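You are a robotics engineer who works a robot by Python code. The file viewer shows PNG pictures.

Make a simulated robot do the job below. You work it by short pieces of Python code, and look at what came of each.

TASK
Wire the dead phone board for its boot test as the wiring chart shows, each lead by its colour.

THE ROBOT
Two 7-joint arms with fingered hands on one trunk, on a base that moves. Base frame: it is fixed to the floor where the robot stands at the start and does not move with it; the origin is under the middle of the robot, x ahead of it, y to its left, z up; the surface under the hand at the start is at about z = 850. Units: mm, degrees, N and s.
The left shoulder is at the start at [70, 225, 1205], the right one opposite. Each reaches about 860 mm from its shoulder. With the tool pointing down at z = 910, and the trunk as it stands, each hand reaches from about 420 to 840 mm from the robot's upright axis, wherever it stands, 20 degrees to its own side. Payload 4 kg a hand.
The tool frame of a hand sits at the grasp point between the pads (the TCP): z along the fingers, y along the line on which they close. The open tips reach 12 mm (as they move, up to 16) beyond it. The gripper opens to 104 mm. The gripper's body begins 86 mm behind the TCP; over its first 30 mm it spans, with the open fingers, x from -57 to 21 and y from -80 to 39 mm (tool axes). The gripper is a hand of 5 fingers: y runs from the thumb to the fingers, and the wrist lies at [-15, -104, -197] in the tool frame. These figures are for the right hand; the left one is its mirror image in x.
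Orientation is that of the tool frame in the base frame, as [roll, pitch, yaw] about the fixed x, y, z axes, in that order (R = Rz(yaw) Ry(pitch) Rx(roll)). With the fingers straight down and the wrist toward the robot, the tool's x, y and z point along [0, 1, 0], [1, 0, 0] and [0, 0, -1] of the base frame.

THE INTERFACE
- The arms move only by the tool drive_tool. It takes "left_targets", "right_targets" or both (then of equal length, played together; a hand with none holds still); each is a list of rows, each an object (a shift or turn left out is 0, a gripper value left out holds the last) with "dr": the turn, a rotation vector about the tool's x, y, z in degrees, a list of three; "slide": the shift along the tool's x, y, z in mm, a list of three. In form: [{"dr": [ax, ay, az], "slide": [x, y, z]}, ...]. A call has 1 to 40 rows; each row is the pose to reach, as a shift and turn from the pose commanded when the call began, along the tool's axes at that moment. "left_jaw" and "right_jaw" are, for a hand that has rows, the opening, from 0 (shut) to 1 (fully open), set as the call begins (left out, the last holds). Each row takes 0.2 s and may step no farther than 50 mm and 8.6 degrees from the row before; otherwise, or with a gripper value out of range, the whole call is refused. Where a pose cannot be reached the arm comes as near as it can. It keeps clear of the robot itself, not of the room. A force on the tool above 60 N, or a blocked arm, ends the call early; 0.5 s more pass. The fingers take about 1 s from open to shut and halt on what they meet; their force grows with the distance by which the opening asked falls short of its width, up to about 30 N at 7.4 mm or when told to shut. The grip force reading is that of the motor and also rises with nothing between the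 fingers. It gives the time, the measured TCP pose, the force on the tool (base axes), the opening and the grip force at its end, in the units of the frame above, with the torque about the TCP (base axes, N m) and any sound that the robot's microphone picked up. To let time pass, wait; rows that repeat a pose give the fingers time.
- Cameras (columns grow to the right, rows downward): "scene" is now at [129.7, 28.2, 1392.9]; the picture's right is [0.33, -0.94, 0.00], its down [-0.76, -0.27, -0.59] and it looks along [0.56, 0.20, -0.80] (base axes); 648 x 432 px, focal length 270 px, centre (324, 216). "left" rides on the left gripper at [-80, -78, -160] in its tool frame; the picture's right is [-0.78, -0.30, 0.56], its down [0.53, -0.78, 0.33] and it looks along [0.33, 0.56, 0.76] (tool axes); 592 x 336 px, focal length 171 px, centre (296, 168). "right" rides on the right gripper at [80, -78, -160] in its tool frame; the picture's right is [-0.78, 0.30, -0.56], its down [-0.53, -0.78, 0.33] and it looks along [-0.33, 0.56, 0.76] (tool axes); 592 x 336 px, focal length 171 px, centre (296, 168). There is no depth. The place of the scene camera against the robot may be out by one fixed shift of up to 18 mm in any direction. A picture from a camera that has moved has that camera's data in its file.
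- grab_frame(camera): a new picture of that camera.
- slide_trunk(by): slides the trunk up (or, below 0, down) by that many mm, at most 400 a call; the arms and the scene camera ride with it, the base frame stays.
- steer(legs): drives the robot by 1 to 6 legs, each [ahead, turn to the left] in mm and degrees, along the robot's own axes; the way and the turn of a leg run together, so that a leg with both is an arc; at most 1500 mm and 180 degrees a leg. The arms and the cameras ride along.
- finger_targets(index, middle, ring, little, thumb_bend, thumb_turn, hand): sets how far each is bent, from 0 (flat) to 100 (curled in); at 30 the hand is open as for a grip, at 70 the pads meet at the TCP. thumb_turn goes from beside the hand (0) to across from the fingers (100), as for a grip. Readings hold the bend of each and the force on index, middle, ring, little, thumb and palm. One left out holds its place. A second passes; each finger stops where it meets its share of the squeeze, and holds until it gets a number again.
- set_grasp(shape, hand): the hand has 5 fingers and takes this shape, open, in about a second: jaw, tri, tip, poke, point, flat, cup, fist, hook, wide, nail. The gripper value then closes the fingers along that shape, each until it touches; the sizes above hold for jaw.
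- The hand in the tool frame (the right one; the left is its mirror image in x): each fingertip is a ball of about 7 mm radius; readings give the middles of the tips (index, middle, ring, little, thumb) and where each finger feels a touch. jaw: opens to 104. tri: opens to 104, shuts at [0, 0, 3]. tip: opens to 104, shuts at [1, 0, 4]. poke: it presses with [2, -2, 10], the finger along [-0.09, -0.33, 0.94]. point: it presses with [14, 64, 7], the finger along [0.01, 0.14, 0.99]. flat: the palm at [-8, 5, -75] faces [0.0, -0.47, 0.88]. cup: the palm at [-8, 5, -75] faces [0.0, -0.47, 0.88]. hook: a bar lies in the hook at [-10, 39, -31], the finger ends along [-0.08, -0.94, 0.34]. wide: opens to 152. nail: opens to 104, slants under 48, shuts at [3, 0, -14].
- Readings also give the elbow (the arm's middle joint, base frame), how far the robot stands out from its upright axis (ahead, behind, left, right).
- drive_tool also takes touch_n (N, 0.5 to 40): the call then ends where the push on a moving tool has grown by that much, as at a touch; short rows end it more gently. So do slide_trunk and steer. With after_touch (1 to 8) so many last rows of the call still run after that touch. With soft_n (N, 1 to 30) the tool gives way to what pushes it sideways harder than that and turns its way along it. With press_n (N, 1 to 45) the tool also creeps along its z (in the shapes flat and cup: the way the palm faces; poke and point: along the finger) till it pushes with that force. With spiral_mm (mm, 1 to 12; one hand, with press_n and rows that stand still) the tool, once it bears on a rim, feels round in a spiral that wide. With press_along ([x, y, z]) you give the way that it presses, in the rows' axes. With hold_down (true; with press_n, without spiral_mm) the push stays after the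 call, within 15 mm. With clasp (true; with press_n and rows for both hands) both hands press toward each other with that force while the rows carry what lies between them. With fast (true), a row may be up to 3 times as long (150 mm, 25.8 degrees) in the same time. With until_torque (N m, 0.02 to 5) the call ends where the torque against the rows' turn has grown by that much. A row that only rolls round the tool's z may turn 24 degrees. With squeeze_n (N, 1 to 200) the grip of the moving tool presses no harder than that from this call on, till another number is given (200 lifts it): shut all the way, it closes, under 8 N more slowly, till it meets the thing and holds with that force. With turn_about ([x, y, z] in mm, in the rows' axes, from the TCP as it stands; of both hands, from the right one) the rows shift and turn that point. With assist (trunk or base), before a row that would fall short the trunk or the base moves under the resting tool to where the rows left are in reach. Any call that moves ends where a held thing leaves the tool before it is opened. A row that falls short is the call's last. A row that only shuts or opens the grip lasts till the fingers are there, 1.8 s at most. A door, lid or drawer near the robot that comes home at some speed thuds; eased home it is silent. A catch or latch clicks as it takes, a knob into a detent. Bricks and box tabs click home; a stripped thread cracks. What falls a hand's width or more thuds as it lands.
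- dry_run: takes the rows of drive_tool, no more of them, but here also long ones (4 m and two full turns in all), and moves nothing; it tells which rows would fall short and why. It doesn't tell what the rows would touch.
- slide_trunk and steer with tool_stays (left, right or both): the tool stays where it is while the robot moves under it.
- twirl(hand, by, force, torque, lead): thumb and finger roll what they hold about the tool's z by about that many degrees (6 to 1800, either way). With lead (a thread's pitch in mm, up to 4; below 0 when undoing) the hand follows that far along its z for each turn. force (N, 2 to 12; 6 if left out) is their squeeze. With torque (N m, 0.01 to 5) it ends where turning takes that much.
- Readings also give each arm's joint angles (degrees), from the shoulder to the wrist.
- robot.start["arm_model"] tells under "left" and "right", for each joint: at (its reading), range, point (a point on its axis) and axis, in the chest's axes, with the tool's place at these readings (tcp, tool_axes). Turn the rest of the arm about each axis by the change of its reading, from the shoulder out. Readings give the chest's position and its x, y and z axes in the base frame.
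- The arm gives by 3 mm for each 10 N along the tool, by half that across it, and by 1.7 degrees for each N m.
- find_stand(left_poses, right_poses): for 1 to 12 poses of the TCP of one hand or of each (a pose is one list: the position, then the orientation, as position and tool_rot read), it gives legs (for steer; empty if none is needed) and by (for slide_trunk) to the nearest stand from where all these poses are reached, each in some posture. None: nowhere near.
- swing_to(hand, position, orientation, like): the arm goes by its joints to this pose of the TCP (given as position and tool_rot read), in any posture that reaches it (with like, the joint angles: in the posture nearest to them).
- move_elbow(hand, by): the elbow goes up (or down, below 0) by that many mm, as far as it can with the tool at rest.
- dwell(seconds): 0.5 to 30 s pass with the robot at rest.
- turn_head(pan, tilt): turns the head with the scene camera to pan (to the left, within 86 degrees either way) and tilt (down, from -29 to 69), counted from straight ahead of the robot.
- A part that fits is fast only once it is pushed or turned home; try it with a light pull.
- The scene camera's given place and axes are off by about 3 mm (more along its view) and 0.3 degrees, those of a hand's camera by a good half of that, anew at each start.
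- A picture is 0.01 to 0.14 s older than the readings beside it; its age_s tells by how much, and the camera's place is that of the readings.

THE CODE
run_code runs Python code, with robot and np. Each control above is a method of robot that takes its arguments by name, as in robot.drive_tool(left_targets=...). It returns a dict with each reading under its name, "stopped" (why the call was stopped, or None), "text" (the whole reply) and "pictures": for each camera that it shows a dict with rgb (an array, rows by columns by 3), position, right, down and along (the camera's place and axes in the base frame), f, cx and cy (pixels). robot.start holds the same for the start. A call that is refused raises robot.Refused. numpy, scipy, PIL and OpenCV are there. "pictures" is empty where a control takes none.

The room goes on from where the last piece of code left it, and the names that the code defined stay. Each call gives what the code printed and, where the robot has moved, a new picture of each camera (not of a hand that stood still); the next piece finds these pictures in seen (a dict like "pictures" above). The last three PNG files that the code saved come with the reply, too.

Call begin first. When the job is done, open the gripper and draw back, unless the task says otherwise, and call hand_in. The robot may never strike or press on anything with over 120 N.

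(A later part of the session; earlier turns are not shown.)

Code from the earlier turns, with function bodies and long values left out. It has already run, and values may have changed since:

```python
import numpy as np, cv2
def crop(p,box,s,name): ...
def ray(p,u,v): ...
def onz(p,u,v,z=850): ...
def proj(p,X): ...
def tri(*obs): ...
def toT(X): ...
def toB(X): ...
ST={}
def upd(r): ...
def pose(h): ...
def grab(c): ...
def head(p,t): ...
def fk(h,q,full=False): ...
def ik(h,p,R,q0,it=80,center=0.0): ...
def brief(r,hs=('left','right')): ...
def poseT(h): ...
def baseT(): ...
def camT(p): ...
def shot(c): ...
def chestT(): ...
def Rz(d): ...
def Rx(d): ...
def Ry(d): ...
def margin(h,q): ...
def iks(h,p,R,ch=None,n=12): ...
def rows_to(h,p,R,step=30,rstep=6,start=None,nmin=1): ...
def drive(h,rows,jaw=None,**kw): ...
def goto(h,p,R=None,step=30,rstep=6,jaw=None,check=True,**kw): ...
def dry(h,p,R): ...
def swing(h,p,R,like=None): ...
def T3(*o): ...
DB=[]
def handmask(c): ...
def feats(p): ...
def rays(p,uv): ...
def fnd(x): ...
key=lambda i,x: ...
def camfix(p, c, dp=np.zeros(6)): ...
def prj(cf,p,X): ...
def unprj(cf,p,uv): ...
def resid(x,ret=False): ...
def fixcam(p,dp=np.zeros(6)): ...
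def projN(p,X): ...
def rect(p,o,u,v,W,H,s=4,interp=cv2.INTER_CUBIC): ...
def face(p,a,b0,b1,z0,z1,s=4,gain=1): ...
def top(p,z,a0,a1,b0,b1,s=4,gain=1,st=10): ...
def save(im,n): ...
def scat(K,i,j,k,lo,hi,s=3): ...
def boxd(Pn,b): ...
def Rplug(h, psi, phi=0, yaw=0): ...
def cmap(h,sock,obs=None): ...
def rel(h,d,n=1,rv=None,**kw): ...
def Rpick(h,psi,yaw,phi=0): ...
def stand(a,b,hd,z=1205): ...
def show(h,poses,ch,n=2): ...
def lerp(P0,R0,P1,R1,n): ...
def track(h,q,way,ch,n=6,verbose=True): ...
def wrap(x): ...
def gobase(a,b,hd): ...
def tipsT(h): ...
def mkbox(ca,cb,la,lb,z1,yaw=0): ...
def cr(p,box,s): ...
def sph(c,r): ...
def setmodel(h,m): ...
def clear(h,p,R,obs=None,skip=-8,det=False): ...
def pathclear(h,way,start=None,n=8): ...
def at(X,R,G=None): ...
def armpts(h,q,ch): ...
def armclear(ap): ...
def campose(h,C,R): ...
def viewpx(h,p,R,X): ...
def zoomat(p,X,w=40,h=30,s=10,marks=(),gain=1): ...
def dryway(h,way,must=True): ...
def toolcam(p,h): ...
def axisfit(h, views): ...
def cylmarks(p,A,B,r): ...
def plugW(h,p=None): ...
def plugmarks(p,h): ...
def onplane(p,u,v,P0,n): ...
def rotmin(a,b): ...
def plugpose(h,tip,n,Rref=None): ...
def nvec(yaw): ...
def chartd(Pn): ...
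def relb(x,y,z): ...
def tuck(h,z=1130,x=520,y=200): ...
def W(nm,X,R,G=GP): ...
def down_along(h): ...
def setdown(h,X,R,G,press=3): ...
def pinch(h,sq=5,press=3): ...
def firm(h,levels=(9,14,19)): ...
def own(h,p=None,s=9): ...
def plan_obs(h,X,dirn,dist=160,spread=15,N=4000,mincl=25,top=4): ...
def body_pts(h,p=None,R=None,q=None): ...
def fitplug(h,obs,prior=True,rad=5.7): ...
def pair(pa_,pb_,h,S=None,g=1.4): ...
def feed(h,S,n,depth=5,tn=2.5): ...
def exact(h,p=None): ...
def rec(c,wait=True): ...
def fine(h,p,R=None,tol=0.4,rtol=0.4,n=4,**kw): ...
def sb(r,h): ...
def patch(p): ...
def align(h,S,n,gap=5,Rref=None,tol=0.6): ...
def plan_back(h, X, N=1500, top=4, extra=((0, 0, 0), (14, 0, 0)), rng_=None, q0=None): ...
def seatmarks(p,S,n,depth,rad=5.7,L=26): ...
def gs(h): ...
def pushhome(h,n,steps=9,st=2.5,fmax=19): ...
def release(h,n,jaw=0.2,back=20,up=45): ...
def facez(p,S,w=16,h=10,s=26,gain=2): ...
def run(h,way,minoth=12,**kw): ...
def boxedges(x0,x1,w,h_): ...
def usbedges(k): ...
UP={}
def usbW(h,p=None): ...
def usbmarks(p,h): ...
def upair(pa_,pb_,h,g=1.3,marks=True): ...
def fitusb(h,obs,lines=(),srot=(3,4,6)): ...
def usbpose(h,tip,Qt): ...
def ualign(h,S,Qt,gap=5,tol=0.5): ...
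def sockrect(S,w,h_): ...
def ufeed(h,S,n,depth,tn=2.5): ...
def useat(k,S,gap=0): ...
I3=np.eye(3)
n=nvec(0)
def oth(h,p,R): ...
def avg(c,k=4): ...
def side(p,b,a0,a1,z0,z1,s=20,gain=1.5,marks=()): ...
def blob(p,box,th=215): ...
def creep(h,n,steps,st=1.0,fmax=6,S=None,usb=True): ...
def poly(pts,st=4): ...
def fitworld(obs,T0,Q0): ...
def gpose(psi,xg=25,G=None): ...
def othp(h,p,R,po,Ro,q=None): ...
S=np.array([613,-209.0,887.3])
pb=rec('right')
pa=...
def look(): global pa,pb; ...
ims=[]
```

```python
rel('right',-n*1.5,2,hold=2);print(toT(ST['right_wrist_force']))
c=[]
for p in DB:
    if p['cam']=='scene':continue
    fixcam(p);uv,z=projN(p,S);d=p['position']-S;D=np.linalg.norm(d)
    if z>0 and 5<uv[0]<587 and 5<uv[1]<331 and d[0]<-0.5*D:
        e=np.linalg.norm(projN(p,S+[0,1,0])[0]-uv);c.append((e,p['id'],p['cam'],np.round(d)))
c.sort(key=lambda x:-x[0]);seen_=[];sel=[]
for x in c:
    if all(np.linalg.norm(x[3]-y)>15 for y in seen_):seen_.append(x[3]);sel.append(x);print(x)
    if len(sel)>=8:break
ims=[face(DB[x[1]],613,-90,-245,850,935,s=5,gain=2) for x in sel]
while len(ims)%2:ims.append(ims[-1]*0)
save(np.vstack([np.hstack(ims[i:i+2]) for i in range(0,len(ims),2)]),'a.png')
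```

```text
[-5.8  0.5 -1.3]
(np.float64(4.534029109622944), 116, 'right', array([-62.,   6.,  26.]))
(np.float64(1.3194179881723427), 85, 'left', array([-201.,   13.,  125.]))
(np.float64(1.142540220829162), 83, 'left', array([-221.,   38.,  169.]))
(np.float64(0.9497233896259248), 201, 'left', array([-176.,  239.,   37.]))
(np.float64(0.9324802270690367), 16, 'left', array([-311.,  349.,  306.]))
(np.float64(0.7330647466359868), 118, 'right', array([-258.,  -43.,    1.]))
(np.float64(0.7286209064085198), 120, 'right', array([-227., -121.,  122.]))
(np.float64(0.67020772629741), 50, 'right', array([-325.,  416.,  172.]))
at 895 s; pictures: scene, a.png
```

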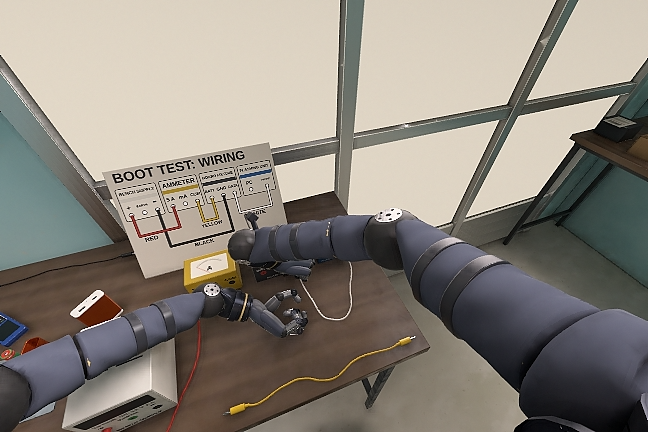

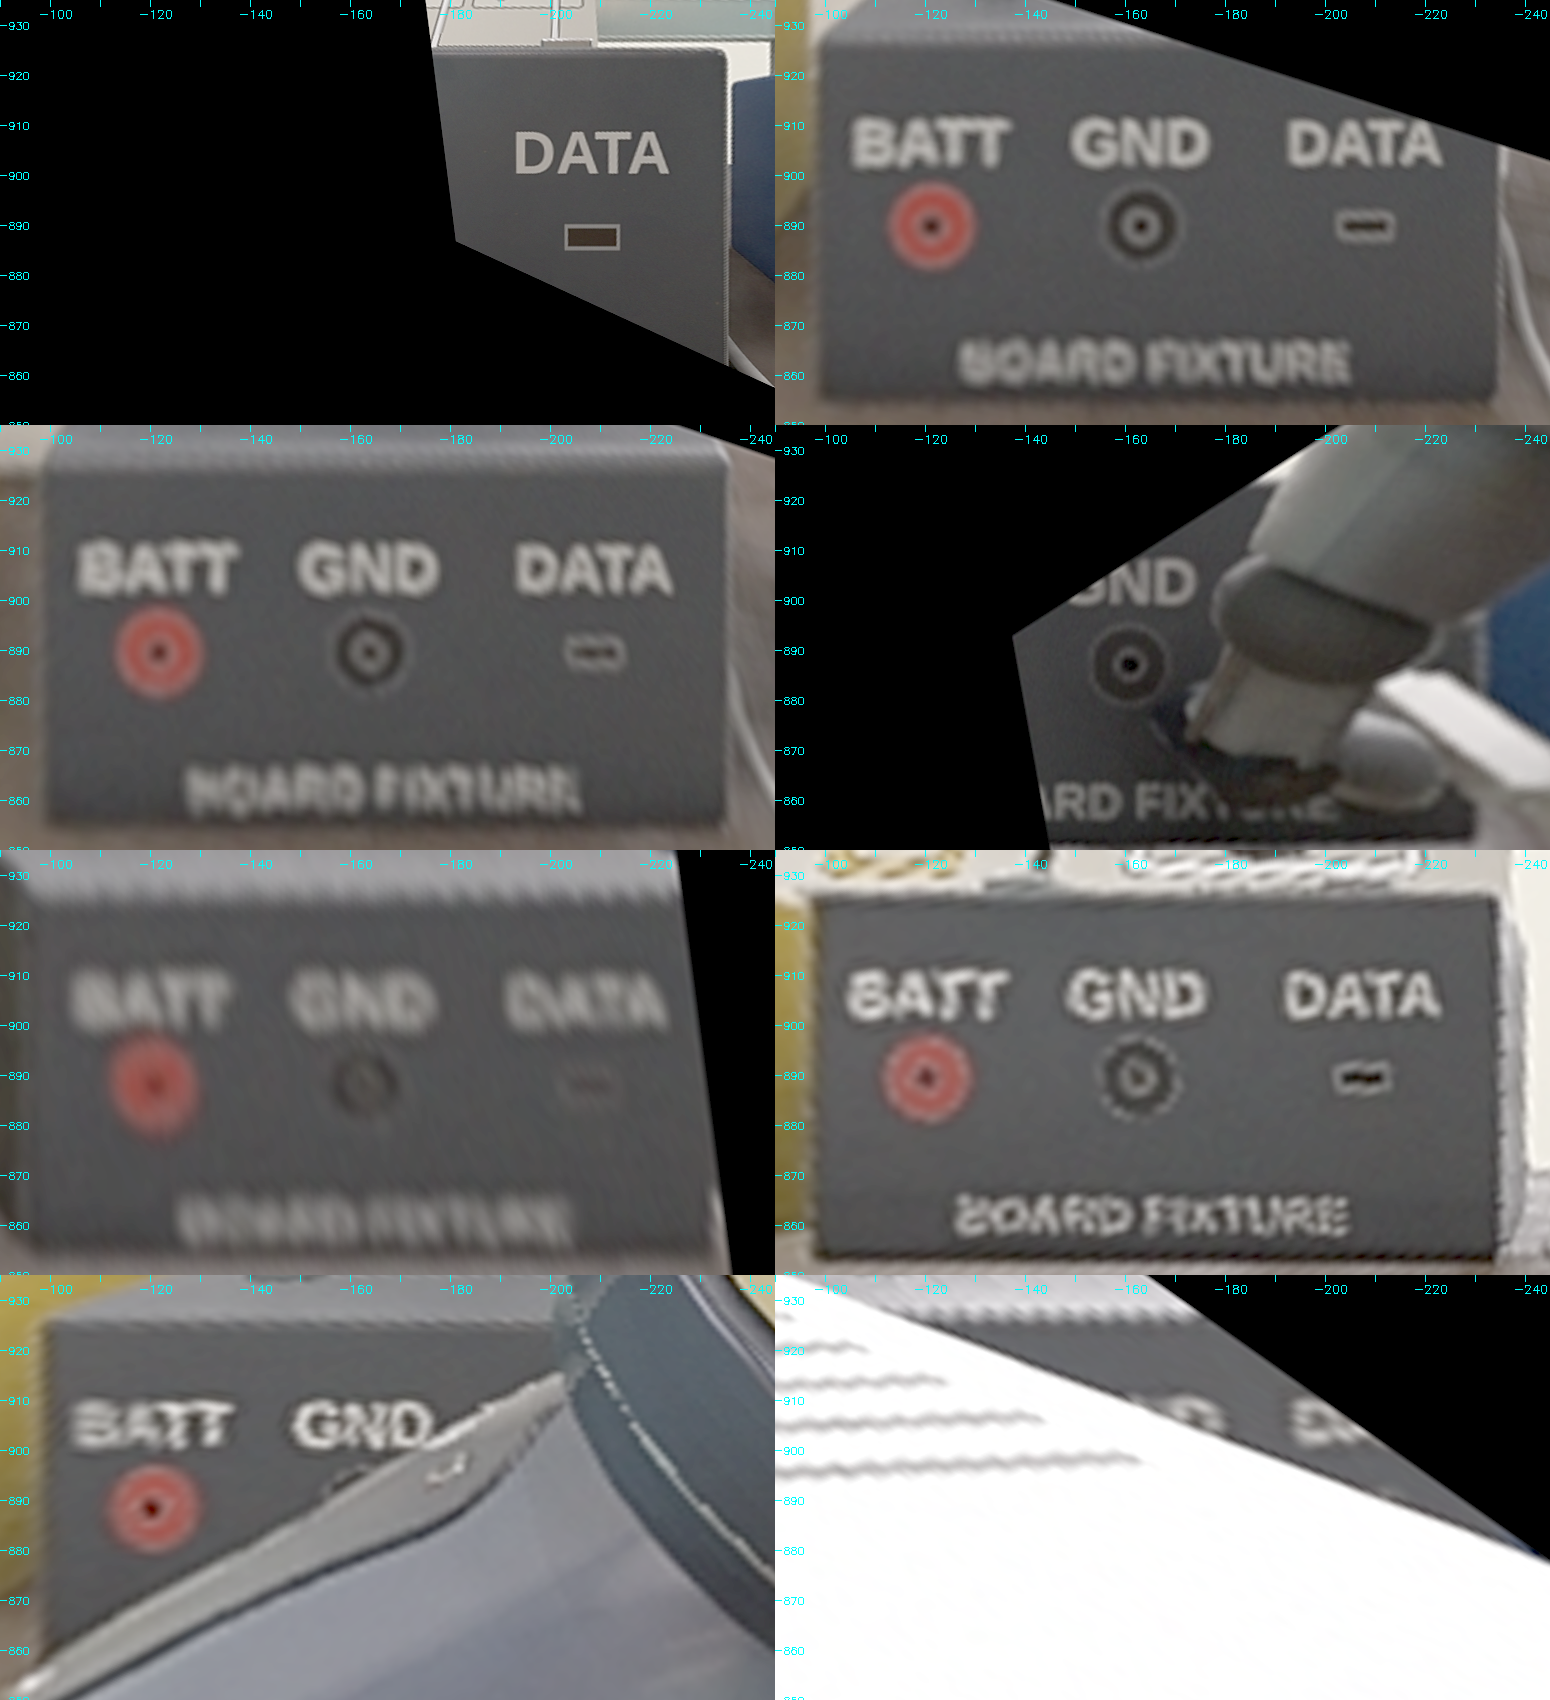

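```python
rel('right',-n*16,5,hold=2);gs('right')
pa=avg('left',2);pb=avg('right',2)
save(upair(pa,pb,'right',g=1.7),'a.png');save(upair(pa,pb,'right',g=1.7,marks=False),'b.png');save(side(pa,-204,545,625,872,901,s=18,gain=2.2),'c.png');print(usbW('right'))
```

```text
tips [3.7, 9.6, -12.4] [5.8, -13.1, -14.7] touch [[4.1, 3.7, -14.1], [3.6, -7.9, -14.3]] ff [7.9, 0.1, 0.0, 0.0, 8.0, 0.1] gap 5.6
zoom left origin (np.int64(364), np.int64(239)) scale 12
zoom right origin (np.int64(265), np.int64(173)) scale 15
zoom left origin (np.int64(364), np.int64(239)) scale 12
zoom right origin (np.int64(265), np.int64(173)) scale 15
(array([ 600.6, -210.1,  889.7]), array([[ 1.,  0.,  0.],
       [-0.,  1.,  0.],
       [-0., -0.,  1.]]))
at 899 s; pictures: scene, right, a.png, b.png, c.png
```

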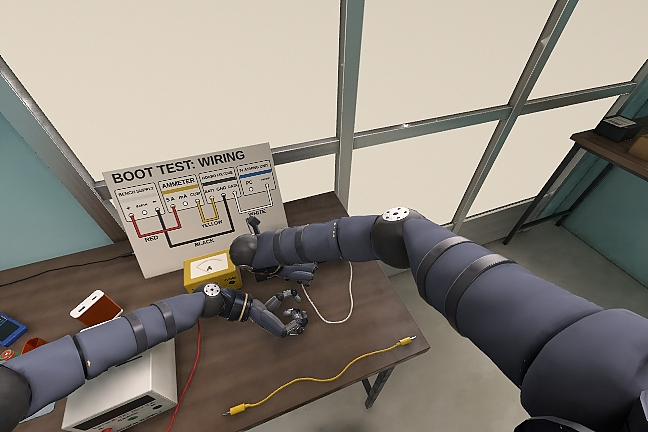

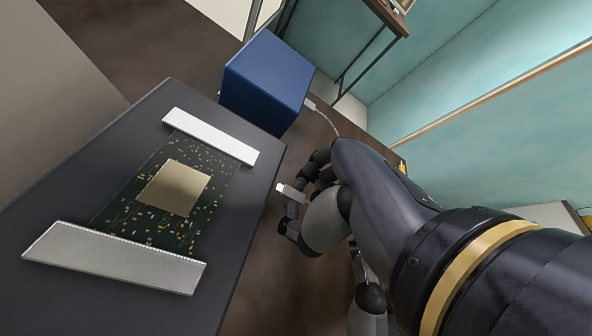

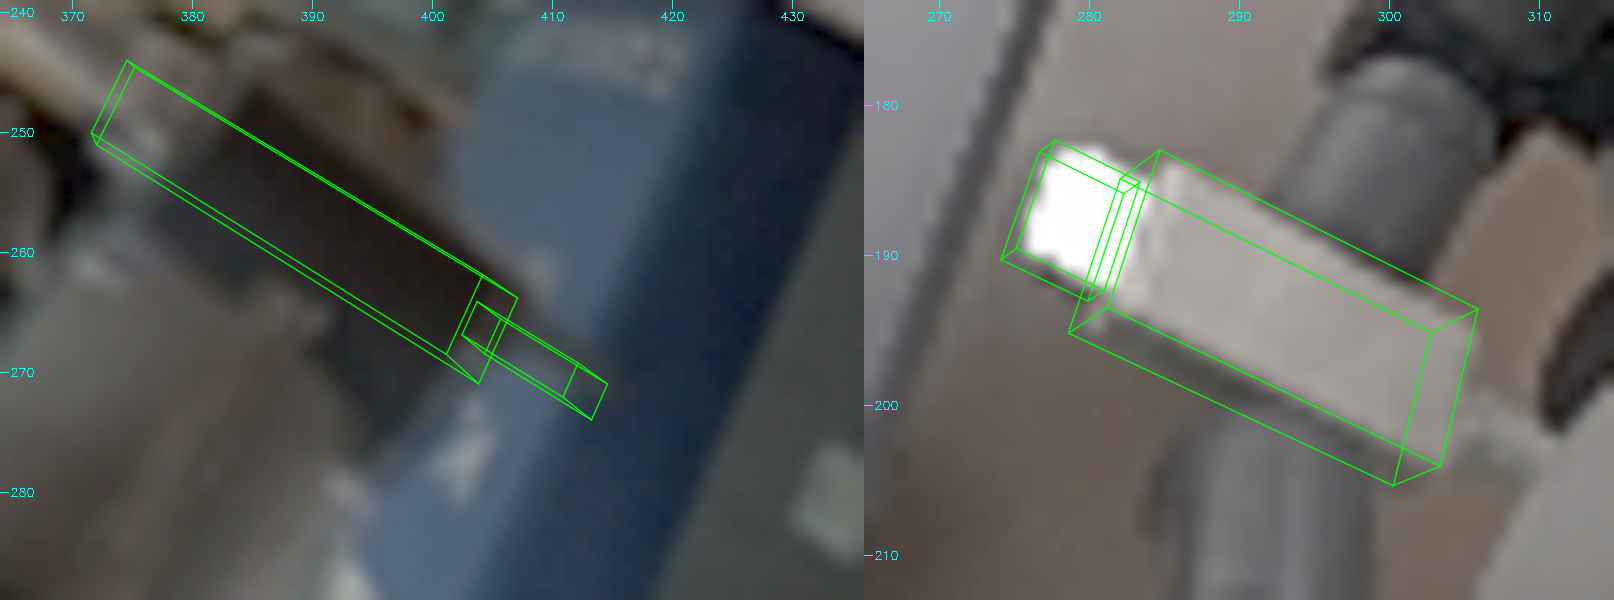

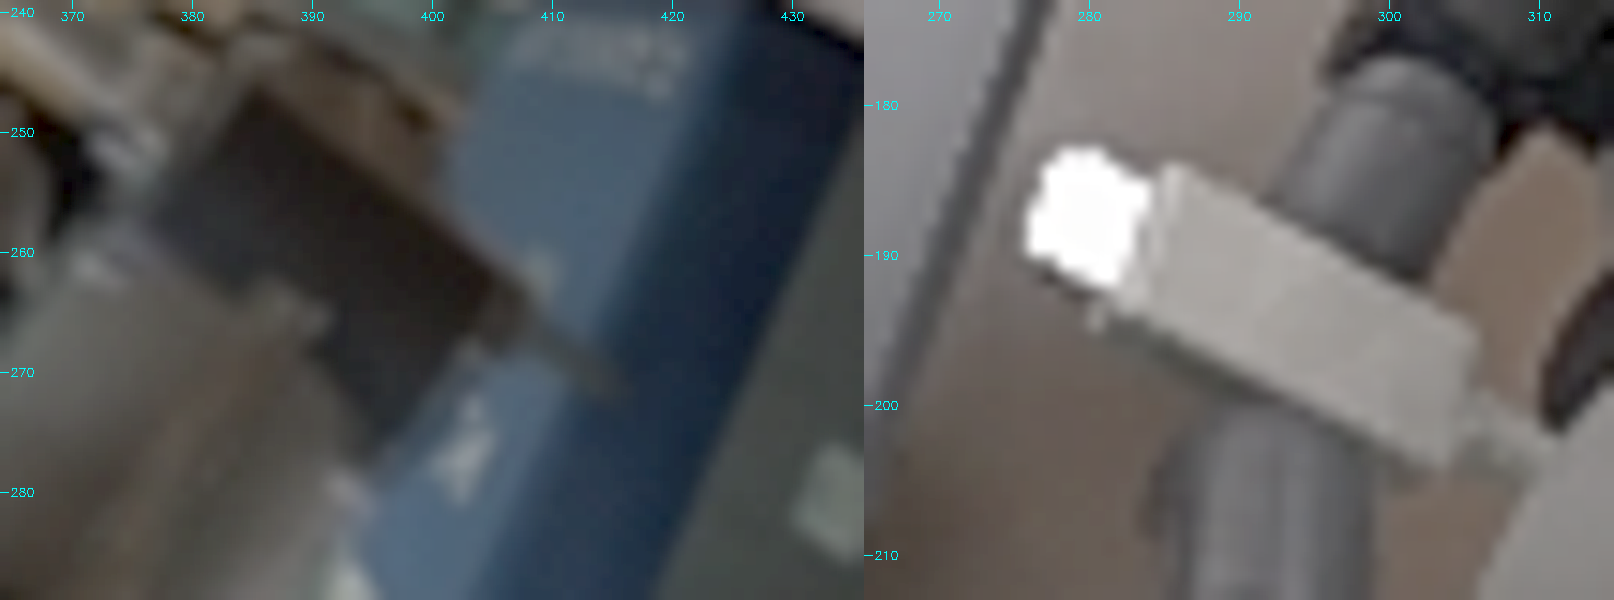

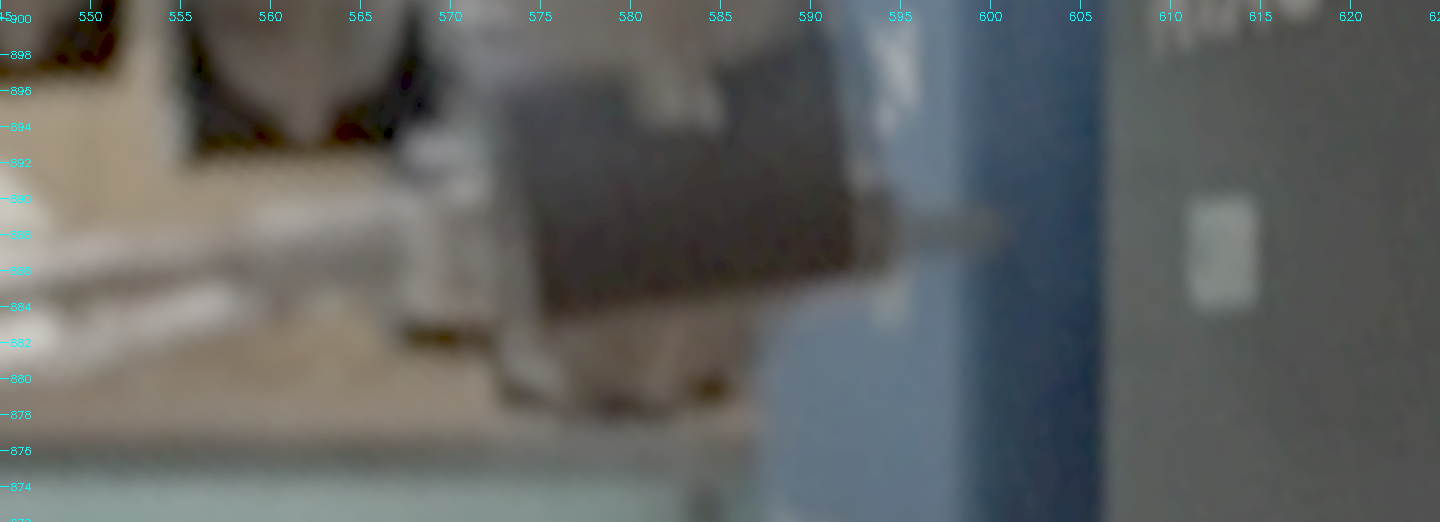

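```python
fitusb('right',[(pb,(0,-4.15,1.3),(277.4,182.5)),(pb,(0,4.15,1.3),(275.0,190.0)),(pb,(-6.6,-6,3.15),(285.3,183.4)),(pb,(-6.6,6,3.15),(282.0,193.0)),(pb,(-32.6,-6,3.15),(305.9,194.8)),(pb,(-32.6,6,3.15),(303.4,204.4)),(pb,(-6.6,6,-3.15),(279.9,194.7)),(pa,(0,4,0),(415.8,271.6))],
 lines=[(pa,(3,0),(409,267.3)),(pa,(3,0),tuple(projN(pa,np.array([566,-204,887.2]))[0]))],srot=(3,5,8))
S=np.array([613,-208.0,887.0])
def alignS(gap,db=0,dz=0,tol=0.45):
    ualign('right',S+[0,db,dz],I3,gap=gap,tol=tol)
ims=[];alignS(3);look()
save(np.vstack(ims),'a.png')
```

```text
change [-0.4  0.5  1.   0.4 -1.8 -0.7] sd [0.2 0.3 0.3 2.3 0.7 0.9] 
 res [ 0.8 -0.3  0.3 -1.  -1.2 -0.4 -1.7  1.1 -1.3 -1.2 -1.4  0.2 -3.1  1.  -3.9 -1.4 -0.9 -1.   0.1 -0.4 -0.1] 
 world tip [ 600.3 -210.6  888.7] rpy [ 0.4 -1.7 -0.8]
aligned [-3.5  0.4 -0.1] [-0.1  0.   0. ] 6
[-3.5  0.5 -0. ] [-0.3 -0.7  0.5] [9.0, 0.0, 0.0, 0.1, 8.9, 0.0] [[3.2, 4.2, -14.3], [2.6, -8.3, -14.6]]
zoom right origin (np.int64(278), np.int64(180)) scale 10
at 905 s; pictures: scene, right, a.png
```

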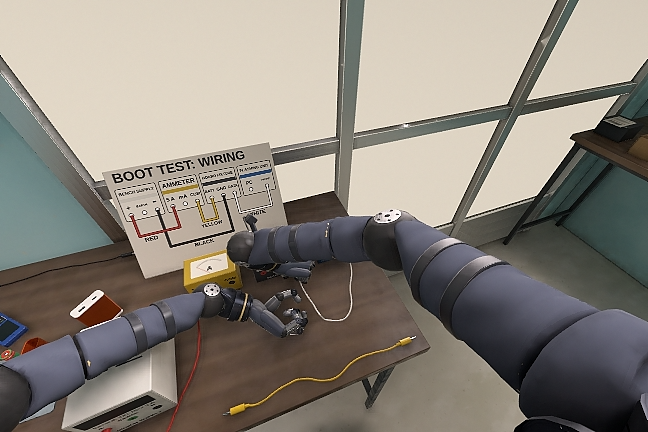

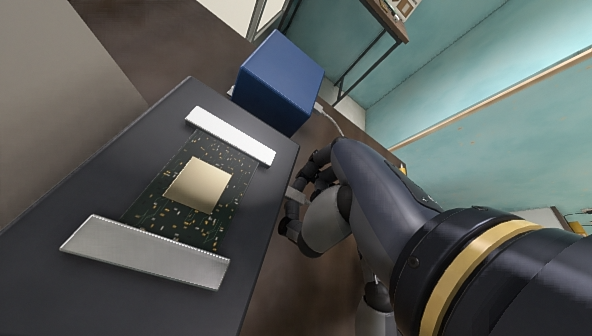

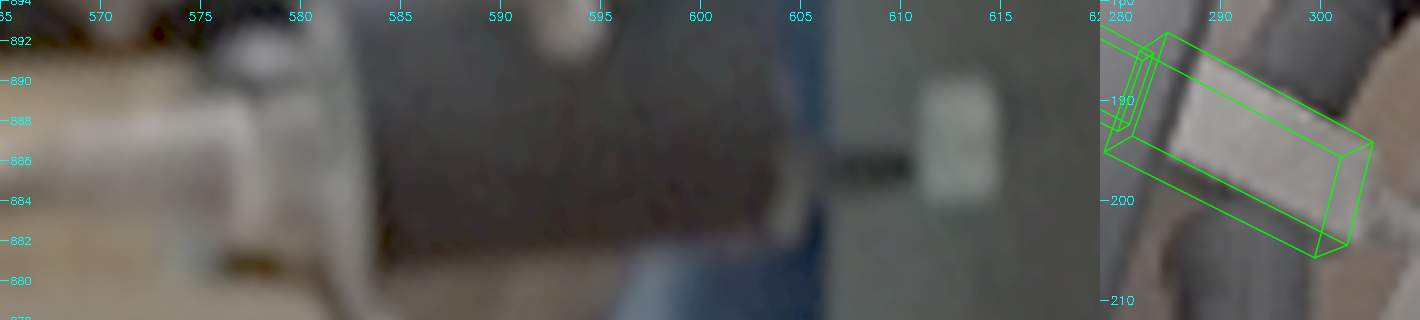

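```python
ims=[];S2=S+[0,0,1.4]
ualign('right',S2,I3,gap=2,tol=0.45);look()
def stepin(h,S2,n,steps,st=0.9,fstop=1.8,k=0.7,usb=True):
    for i in range(steps):
        exact(h);T=(usbW(h) if usb else plugW(h))[0];e=S2-T;lat=e-(e@n)*n
        r=rel(h,n*st+k*lat,2,touch_n=3,hold=2);exact(h);T=(usbW(h) if usb else plugW(h))[0]
        F=toT(r.get(h+'_mean force',r[h+'_wrist_force']));print(i,T-S2,F,(r['stopped'] or '')[:20])
        if r['stopped'] or -F@n>fstop:break
stepin('right',S2,n,7);look()
save(np.vstack(ims),'a.png')
```

```text
aligned [-2.1  1.2 -0.9] [-0.1 -0.   0.1] 7
[-2.1  1.2  0.6] [-0.1  0.   0.3] [9.1, 0.0, 0.0, 0.0, 9.2, 0.0] [[2.3, 5.2, -14.4], [2.4, -8.4, -14.7]]
zoom right origin (np.int64(278), np.int64(180)) scale 10
0 [-1.9  0.2  0.2] [-0.4 -0.5 -0.2] 
1 [-0.5 -1.  -0.5] [-0.8 -0.1 -0.1] 
2 [-0.2 -0.4 -0.2] [-1.4 -0.3 -0.1] 
3 [ 0.8 -0.3  1.2] [-2.4 -0.2 -0.5] 
[ 0.9 -0.4  2.5] [-2.3 -0.  -0.5] [8.9, 0.1, 0.0, 0.0, 8.4, 0.0] [[3.5, 4.7, -14.5], [2.8, -7.7, -14.7]]
zoom right origin (np.int64(278), np.int64(180)) scale 10
at 918 s; pictures: scene, right, a.png
```

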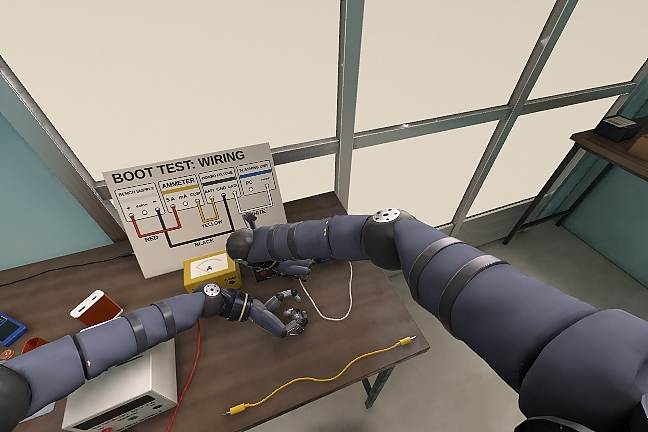

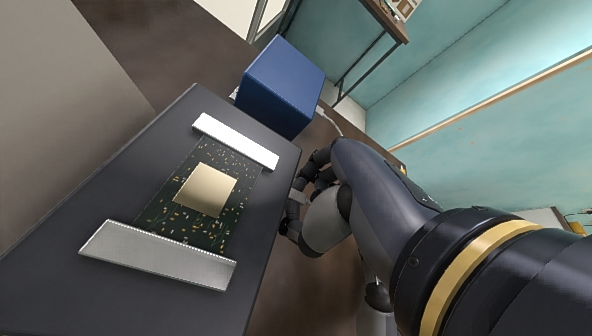

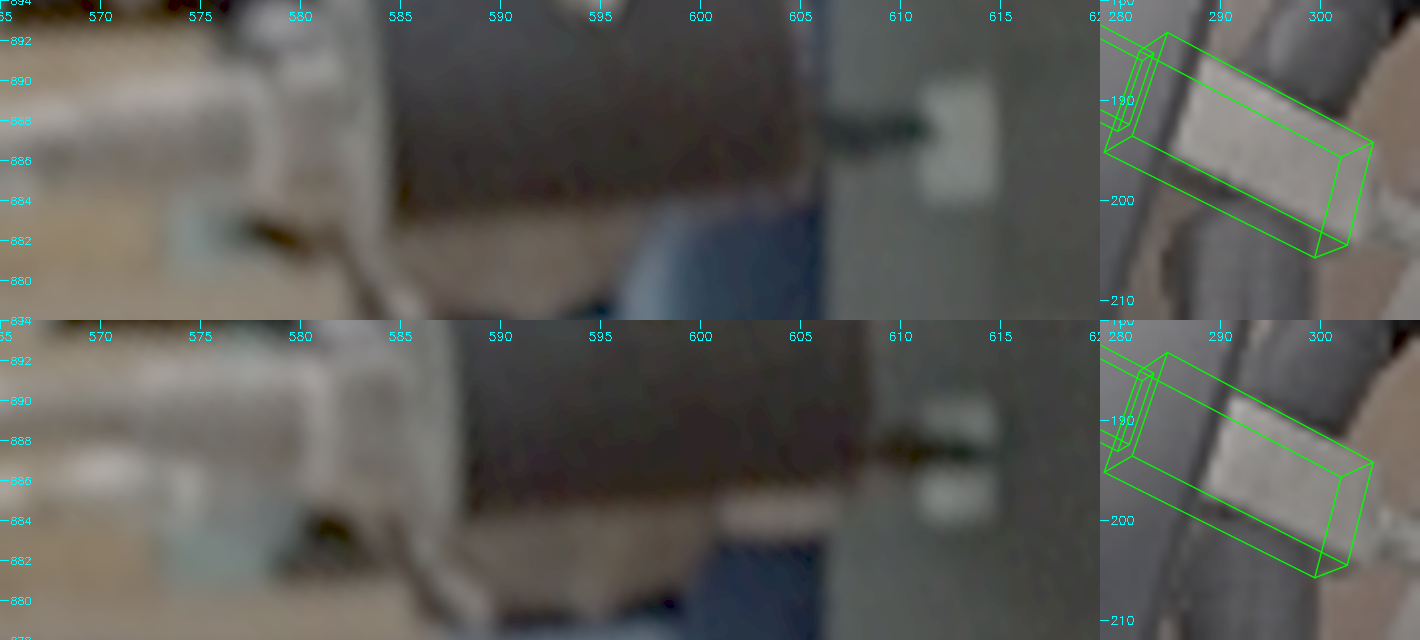

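```python
def wiggle(h,n,c=(0,0),r1=1.6,turns=2.5,N=34,press=1.5,rz=1.0):
    R0=exact(h)[1];l=np.cross([0,0,1],n);rows=[]
    for i in range(N):
        s=np.sqrt((i+1)/N);th=2*np.pi*turns*s
        d=l*(c[0]+r1*s*np.cos(th))+np.array([0,0,c[1]+rz*r1*s*np.sin(th)]);rows.append(dict(slide=(R0.T@d).tolist()))
    d=l*c[0]+[0,0,c[1]];rows+=[dict(slide=(R0.T@d).tolist())]*4
    r=drive(h,rows,press_n=press,press_along=(R0.T@n).tolist());print(r['stopped'],toT(r[h+'_wrist_force']));return r
ims=[]
wiggle('right',n,c=(-0.8,-0.7),r1=1.6,rz=0.8);look()
save(np.vstack(ims),'a.png')
```

```text
None [-1.   0.4 -0.6]
[ 0.8 -1.1  0.8] [-1.   0.7 -0.2] [8.3, 0.0, 0.1, 0.1, 8.6, 0.0] [[3.2, 5.5, -14.1], [2.9, -7.9, -15.2]]
zoom right origin (np.int64(278), np.int64(180)) scale 10
at 927 s; pictures: scene, a.png
```

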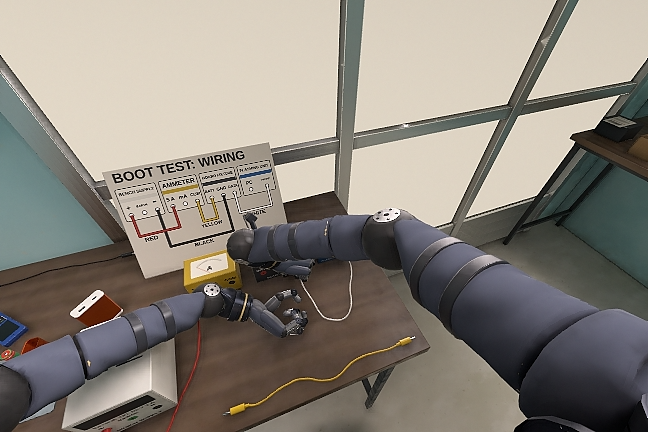

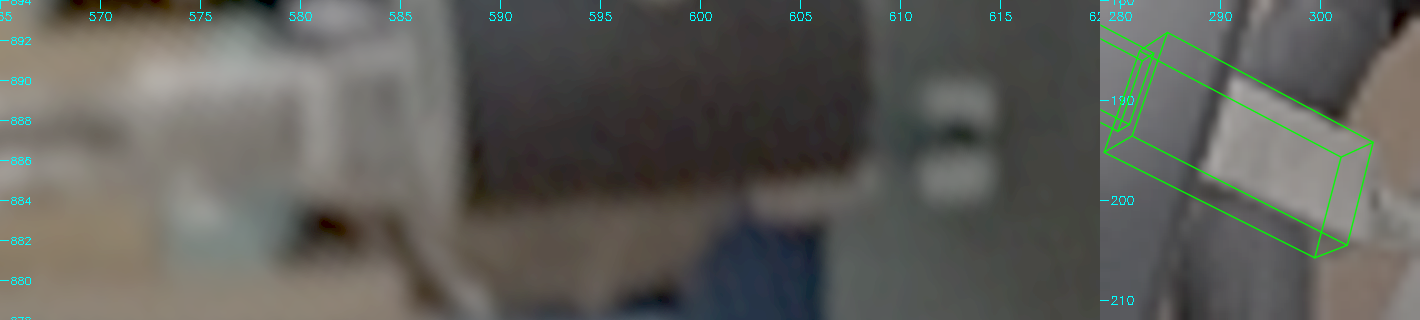

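```python
def probe(h,n,d,press=1.2):
    R0=exact(h)[1];d=np.array(d,float);m=max(2,int(np.linalg.norm(d)/0.5))
    rows=[dict(slide=(R0.T@d*(i+1)/m).tolist()) for i in range(m)];rows+=[rows[-1]]*5
    r=drive(h,rows,press_n=press,press_along=(R0.T@n).tolist());exact(h)
    F=toT(r.get(h+'_mean force',r[h+'_wrist_force']));print('probe',d,'F',np.round(F,2).tolist(),'tip',usbW(h)[0]-S);return r
ims=[]
for d in ((0,-2,0),(0,4,0),(0,-2,0),(0,0,-2),(0,0,2)):
    probe('right',n,d);look()
save(np.vstack(ims),'a.png')
```

```text
probe [ 0. -2.  0.] F [-1.05, 1.28, -0.23] tip [ 0.4 -2.4  1.2]
[ 0.5 -2.5  1.3] [-1.9  1.7 -0.4] [8.3, 0.1, 0.1, 0.0, 9.5, 0.0] [[3.6, 5.2, -13.9], [2.2, -8.0, -15.0]]
zoom right origin (np.int64(278), np.int64(180)) scale 10
probe [0. 4. 0.] F [-1.83, -0.46, -0.09] tip [0.4 0.8 1.7]
[0.5 0.8 1.7] [-1.1 -0.5 -0.1] [8.5, 0.0, 0.0, 0.0, 7.9, 0.0] [[3.2, 4.5, -14.4], [2.7, -7.7, -14.8]]
zoom right origin (np.int64(278), np.int64(180)) scale 10
probe [ 0. -2.  0.] F [-1.35, 0.52, -0.36] tip [ 1.3 -1.2  1.4]
[ 1.5 -1.3  1.5] [-2.3  0.2 -1. ] [8.0, 0.0, 0.0, 0.0, 8.8, 0.0] [[2.9, 3.2, -13.7], [2.0, -7.8, -14.3]]
zoom right origin (np.int64(278), np.int64(180)) scale 10
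probe [ 0.  0. -2.] F [-1.02, 0.36, 0.25] tip [-0.4 -0.9 -0.7]
[-0.4 -0.9 -0.7] [-2.   0.7 -0.5] [8.2, 0.0, 0.1, 0.0, 8.5, 0.1] [[3.2, 4.1, -14.5], [2.7, -8.5, -14.9]]
zoom right origin (np.int64(278), np.int64(180)) scale 10
probe [0. 0. 2.] F [-0.83, 0.12, -0.29] tip [ 0.8 -1.6  1.2]
[ 0.9 -1.5  1.2] [-1.4 -0.1 -0.8] [8.0, 0.1, 0.0, 0.1, 8.4, 0.1] [[3.2, 4.0, -13.9], [2.8, -8.1, -14.6]]
zoom right origin (np.int64(278), np.int64(180)) scale 10
at 945 s; pictures: scene, a.png
```

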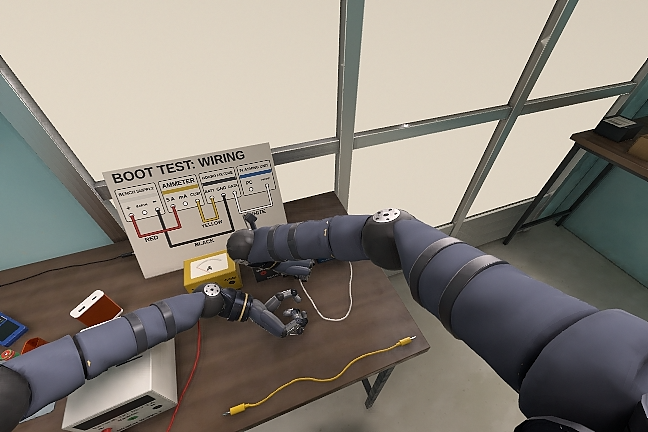

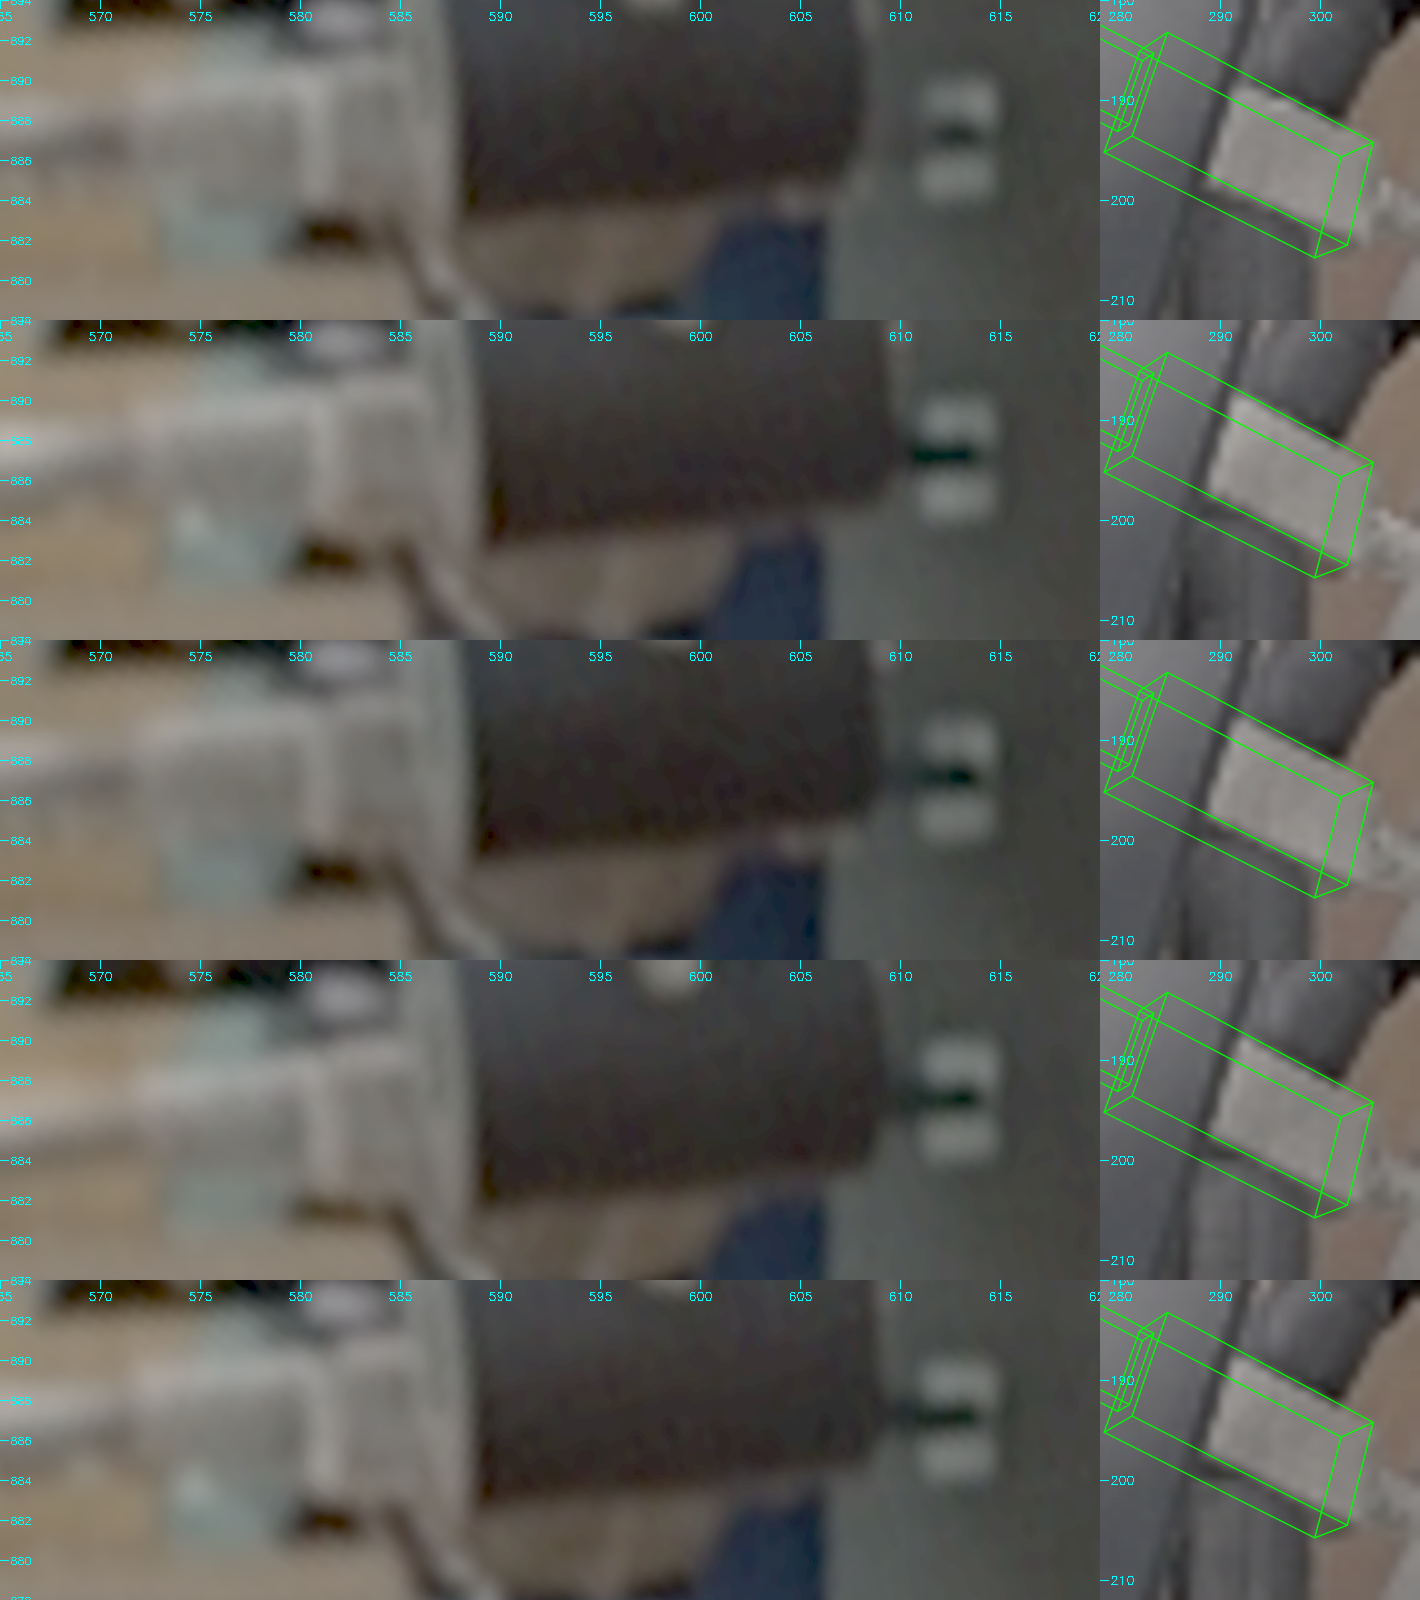

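```python
L=[p for p in DB if p['cam']=='left' and abs(p['position'][0]-556)<4 and abs(p['position'][1]+23)<6]
def cen(p,box):
    g=p['rgb'][box[1]:box[3],box[0]:box[2]].astype(float);w=np.clip(g[...,0]-g[...,1]-15,0,None);v,u=np.mgrid[box[1]:box[3],box[0]:box[2]]+0.5
    return np.array([(w*u).sum(),(w*v).sum()])/w.sum()
for p in L[::3]:
    print(p['id'],np.round(p['position'],1),np.round(cen(p,(495,305,560,336)),2).tolist(),np.round(projN(p,np.array([613,-120.3,889.]))[0],2).tolist(),np.round(p['chest'][0],1))
```

```text
212 [557.6 -23.  884. ] [526.18, 327.69] [521.13, 344.53] [  39.4  -97.  1321.2]
217 [557.5 -23.  884.1] [526.84, 327.56] [521.61, 344.41] [  39.2  -96.8 1321.2]
221 [557.5 -23.1 884.1] [526.97, 327.66] [521.98, 344.67] [  39.2  -96.9 1321.2]
224 [557.4 -23.1 884.2] [527.59, 327.69] [522.73, 344.78] [  39.   -97.  1321.2]
228 [557.3 -23.1 884.3] [528.23, 327.63] [523.16, 344.62] [  38.8  -97.  1321.2]
232 [557.2 -23.1 884.3] [528.13, 327.65] [523.47, 344.8] [  38.9  -96.9 1321.2]
237 [556.4 -22.5 884.1] [529.93, 327.68] [525.69, 347.34] [  39.4  -97.1 1321.1]
241 [558.4 -23.  884.2] [526.79, 327.56] [517.58, 342.98] [  39.4  -97.3 1320.4]
247 [558.4 -23.  884.2] [526.72, 327.54] [517.57, 342.96] [  39.5  -97.2 1320.4]
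251 [558.  -23.1 884.4] [528.45, 327.69] [519.44, 343.4] [  38.9  -97.3 1320.4]
256 [558.1 -22.9 884.4] [527.81, 327.58] [518.74, 342.86] [  39.   -97.  1320.4]
260 [558.1 -23.1 884.4] [527.93, 327.65] [519.12, 343.23] [  39.1  -97.4 1320.4]
265 [558.3 -23.  884.3] [527.24, 327.55] [517.98, 342.81] [  39.2  -97.1 1320.4]
269 [558.2 -23.1 884.3] [527.38, 327.58] [518.36, 343.07] [  39.2  -97.2 1320.4]
at 945 s; pictures: none, as the robot has not moved
```

```python
from scipy.ndimage import gaussian_filter1d as gf
def rectg(p,z,a0,a1,b0,b1,s=10):
    return rect(p,(a1,b0,z),(0,-1,0),(-1,0,0),b0-b1,a1-a0,s).astype(float)
def boxedge(p,s=10):
    im=rectg(p,926,622,640,-225,-245,s).mean(2).mean(0);g=-gf(im,4,order=1);i=np.argmax(g);return -225-(i+0.5)/s
def boxfront(p,s=10):
    im=rectg(p,926,605,622,-185,-195,s).mean(2).mean(1);g=gf(im,3);i=np.argmin(g[30:130])+30;return 622-(i+0.5)/s
Rr=[p for p in DB if p['cam']=='right' and p['id']>170 and p['tools']['right'][0][0]>583 and p['tools']['right'][1][0,2]<0.15]
ims=[]
for p in Rr:
    print(p['id'],np.round(p['tools']['right'][0],1),round(boxedge(p),2),end=' | ')
sel=[Rr[i] for i in np.linspace(0,len(Rr)-1,12).astype(int)]
for p in sel:
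    e=boxedge(p)+235
    im=top(p,890.4,575,615,-193+e,-223+e,s=12,gain=1.6,st=5).copy()
    for b in(-202.2,-214.2):cv2.line(im,(int((-193-b)*12),0),(int((-193-b)*12),480),(0,255,0),1)
    cv2.putText(im,str(p['id']),(250,40),0,0.8,(255,255,0),2);ims.append(im[:478,:358])
save(np.vstack([np.hstack(ims[:4]),np.hstack(ims[4:8]),np.hstack(ims[8:])]),'a.png')
```

```text
174 [ 594.9 -210.1  878.7] -234.85 | 187 [ 596.9 -209.8  879.9] -234.05 | 190 [ 592.8 -210.   879.3] -233.45 | 220 [ 586.5 -211.1  870.7] -236.65 | 227 [ 588.8 -208.9  871.1] -235.05 | 230 [ 588.6 -210.   871.5] -234.75 | 233 [ 588.7 -210.   871.6] -234.75 | 236 [ 587.4 -212.   873.6] -234.95 | 239 [ 591.  -211.9  873.3] -236.75 | 246 [ 583.8 -208.2  871.1] -235.15 | 249 [ 585.2 -207.5  871.7] -233.45 | 252 [ 588.1 -209.1  873.6] -235.85 | 255 [ 588.1 -209.9  871.9] -234.45 | 258 [ 587.7 -211.3  872.3] -235.05 | 261 [ 587.8 -207.9  872.7] -235.25 | 264 [ 588.7 -210.   872.5] -235.25 | 267 [ 586.9 -209.7  870.3] -234.35 | 270 [ 588.1 -210.3  872.3] -236.05 |
at 945 s; pictures: a.png
```

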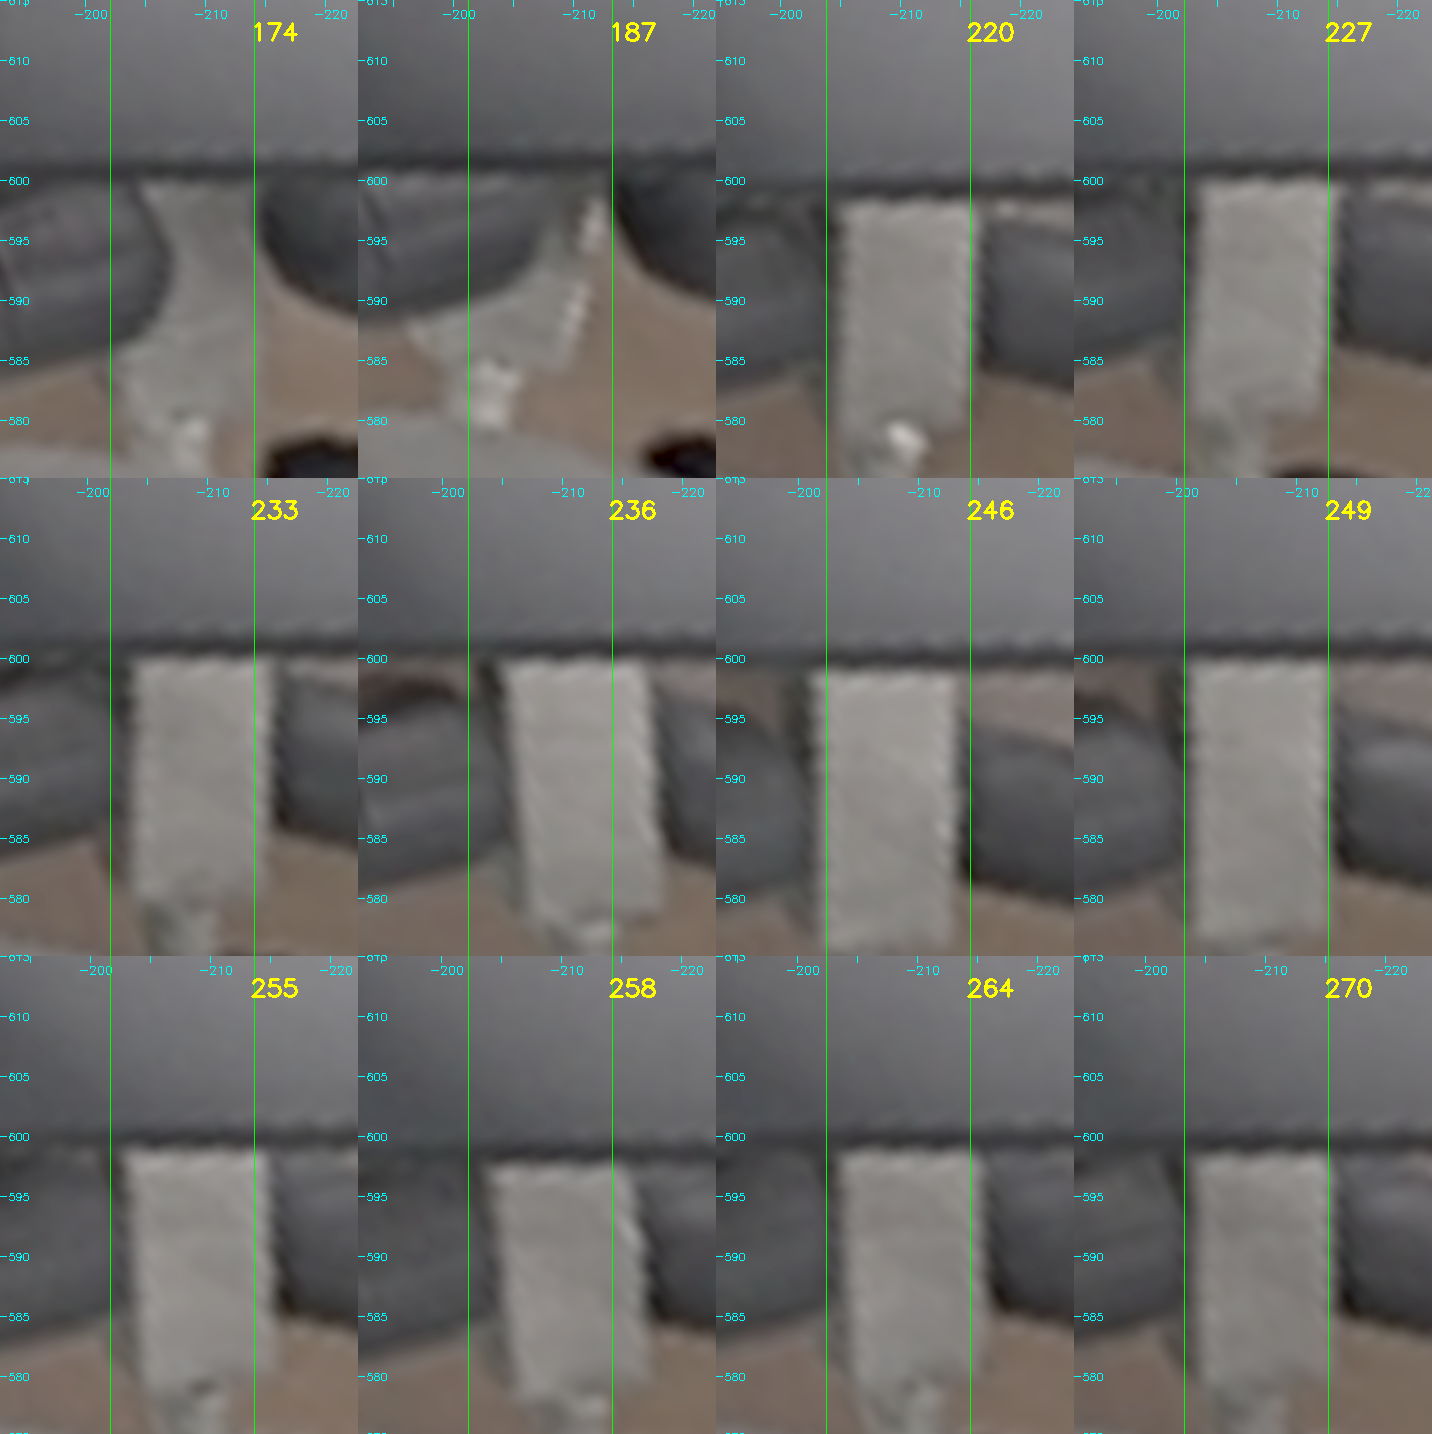

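```python
def rock(h,n,tipT,angs,press=3,d=(0,0,0)):
    R0=exact(h)[1];ax=R0.T@n;d=R0.T@np.array(d,float)
    rows=[dict(dr=(ax*a).tolist(),slide=d.tolist()) for a in angs]
    r=drive(h,rows,press_n=press,press_along=ax.tolist(),turn_about=list(map(float,tipT)));print(r['stopped'],toT(r[h+'_wrist_force']));return r
ims=[]
print(oth('right',*poseT('right')))
rock('right',n,UP['right'][0],[-1,-2,-3,-4,-5,-6,-7,-7,-7,-7],press=3,d=(0,0.8,0));look()
save(np.vstack(ims),'a.png')
```

```text
31
None [-3.4  0.2  0.2]
[ 1.4 -0.4  0.8] [-2.8 -0.   0.2] [8.3, 0.0, 0.0, 0.0, 8.3, 0.1] [[3.3, 4.9, -14.2], [3.0, -8.2, -15.1]]
zoom right origin (np.int64(278), np.int64(180)) scale 10
at 949 s; pictures: scene, right, a.png
```

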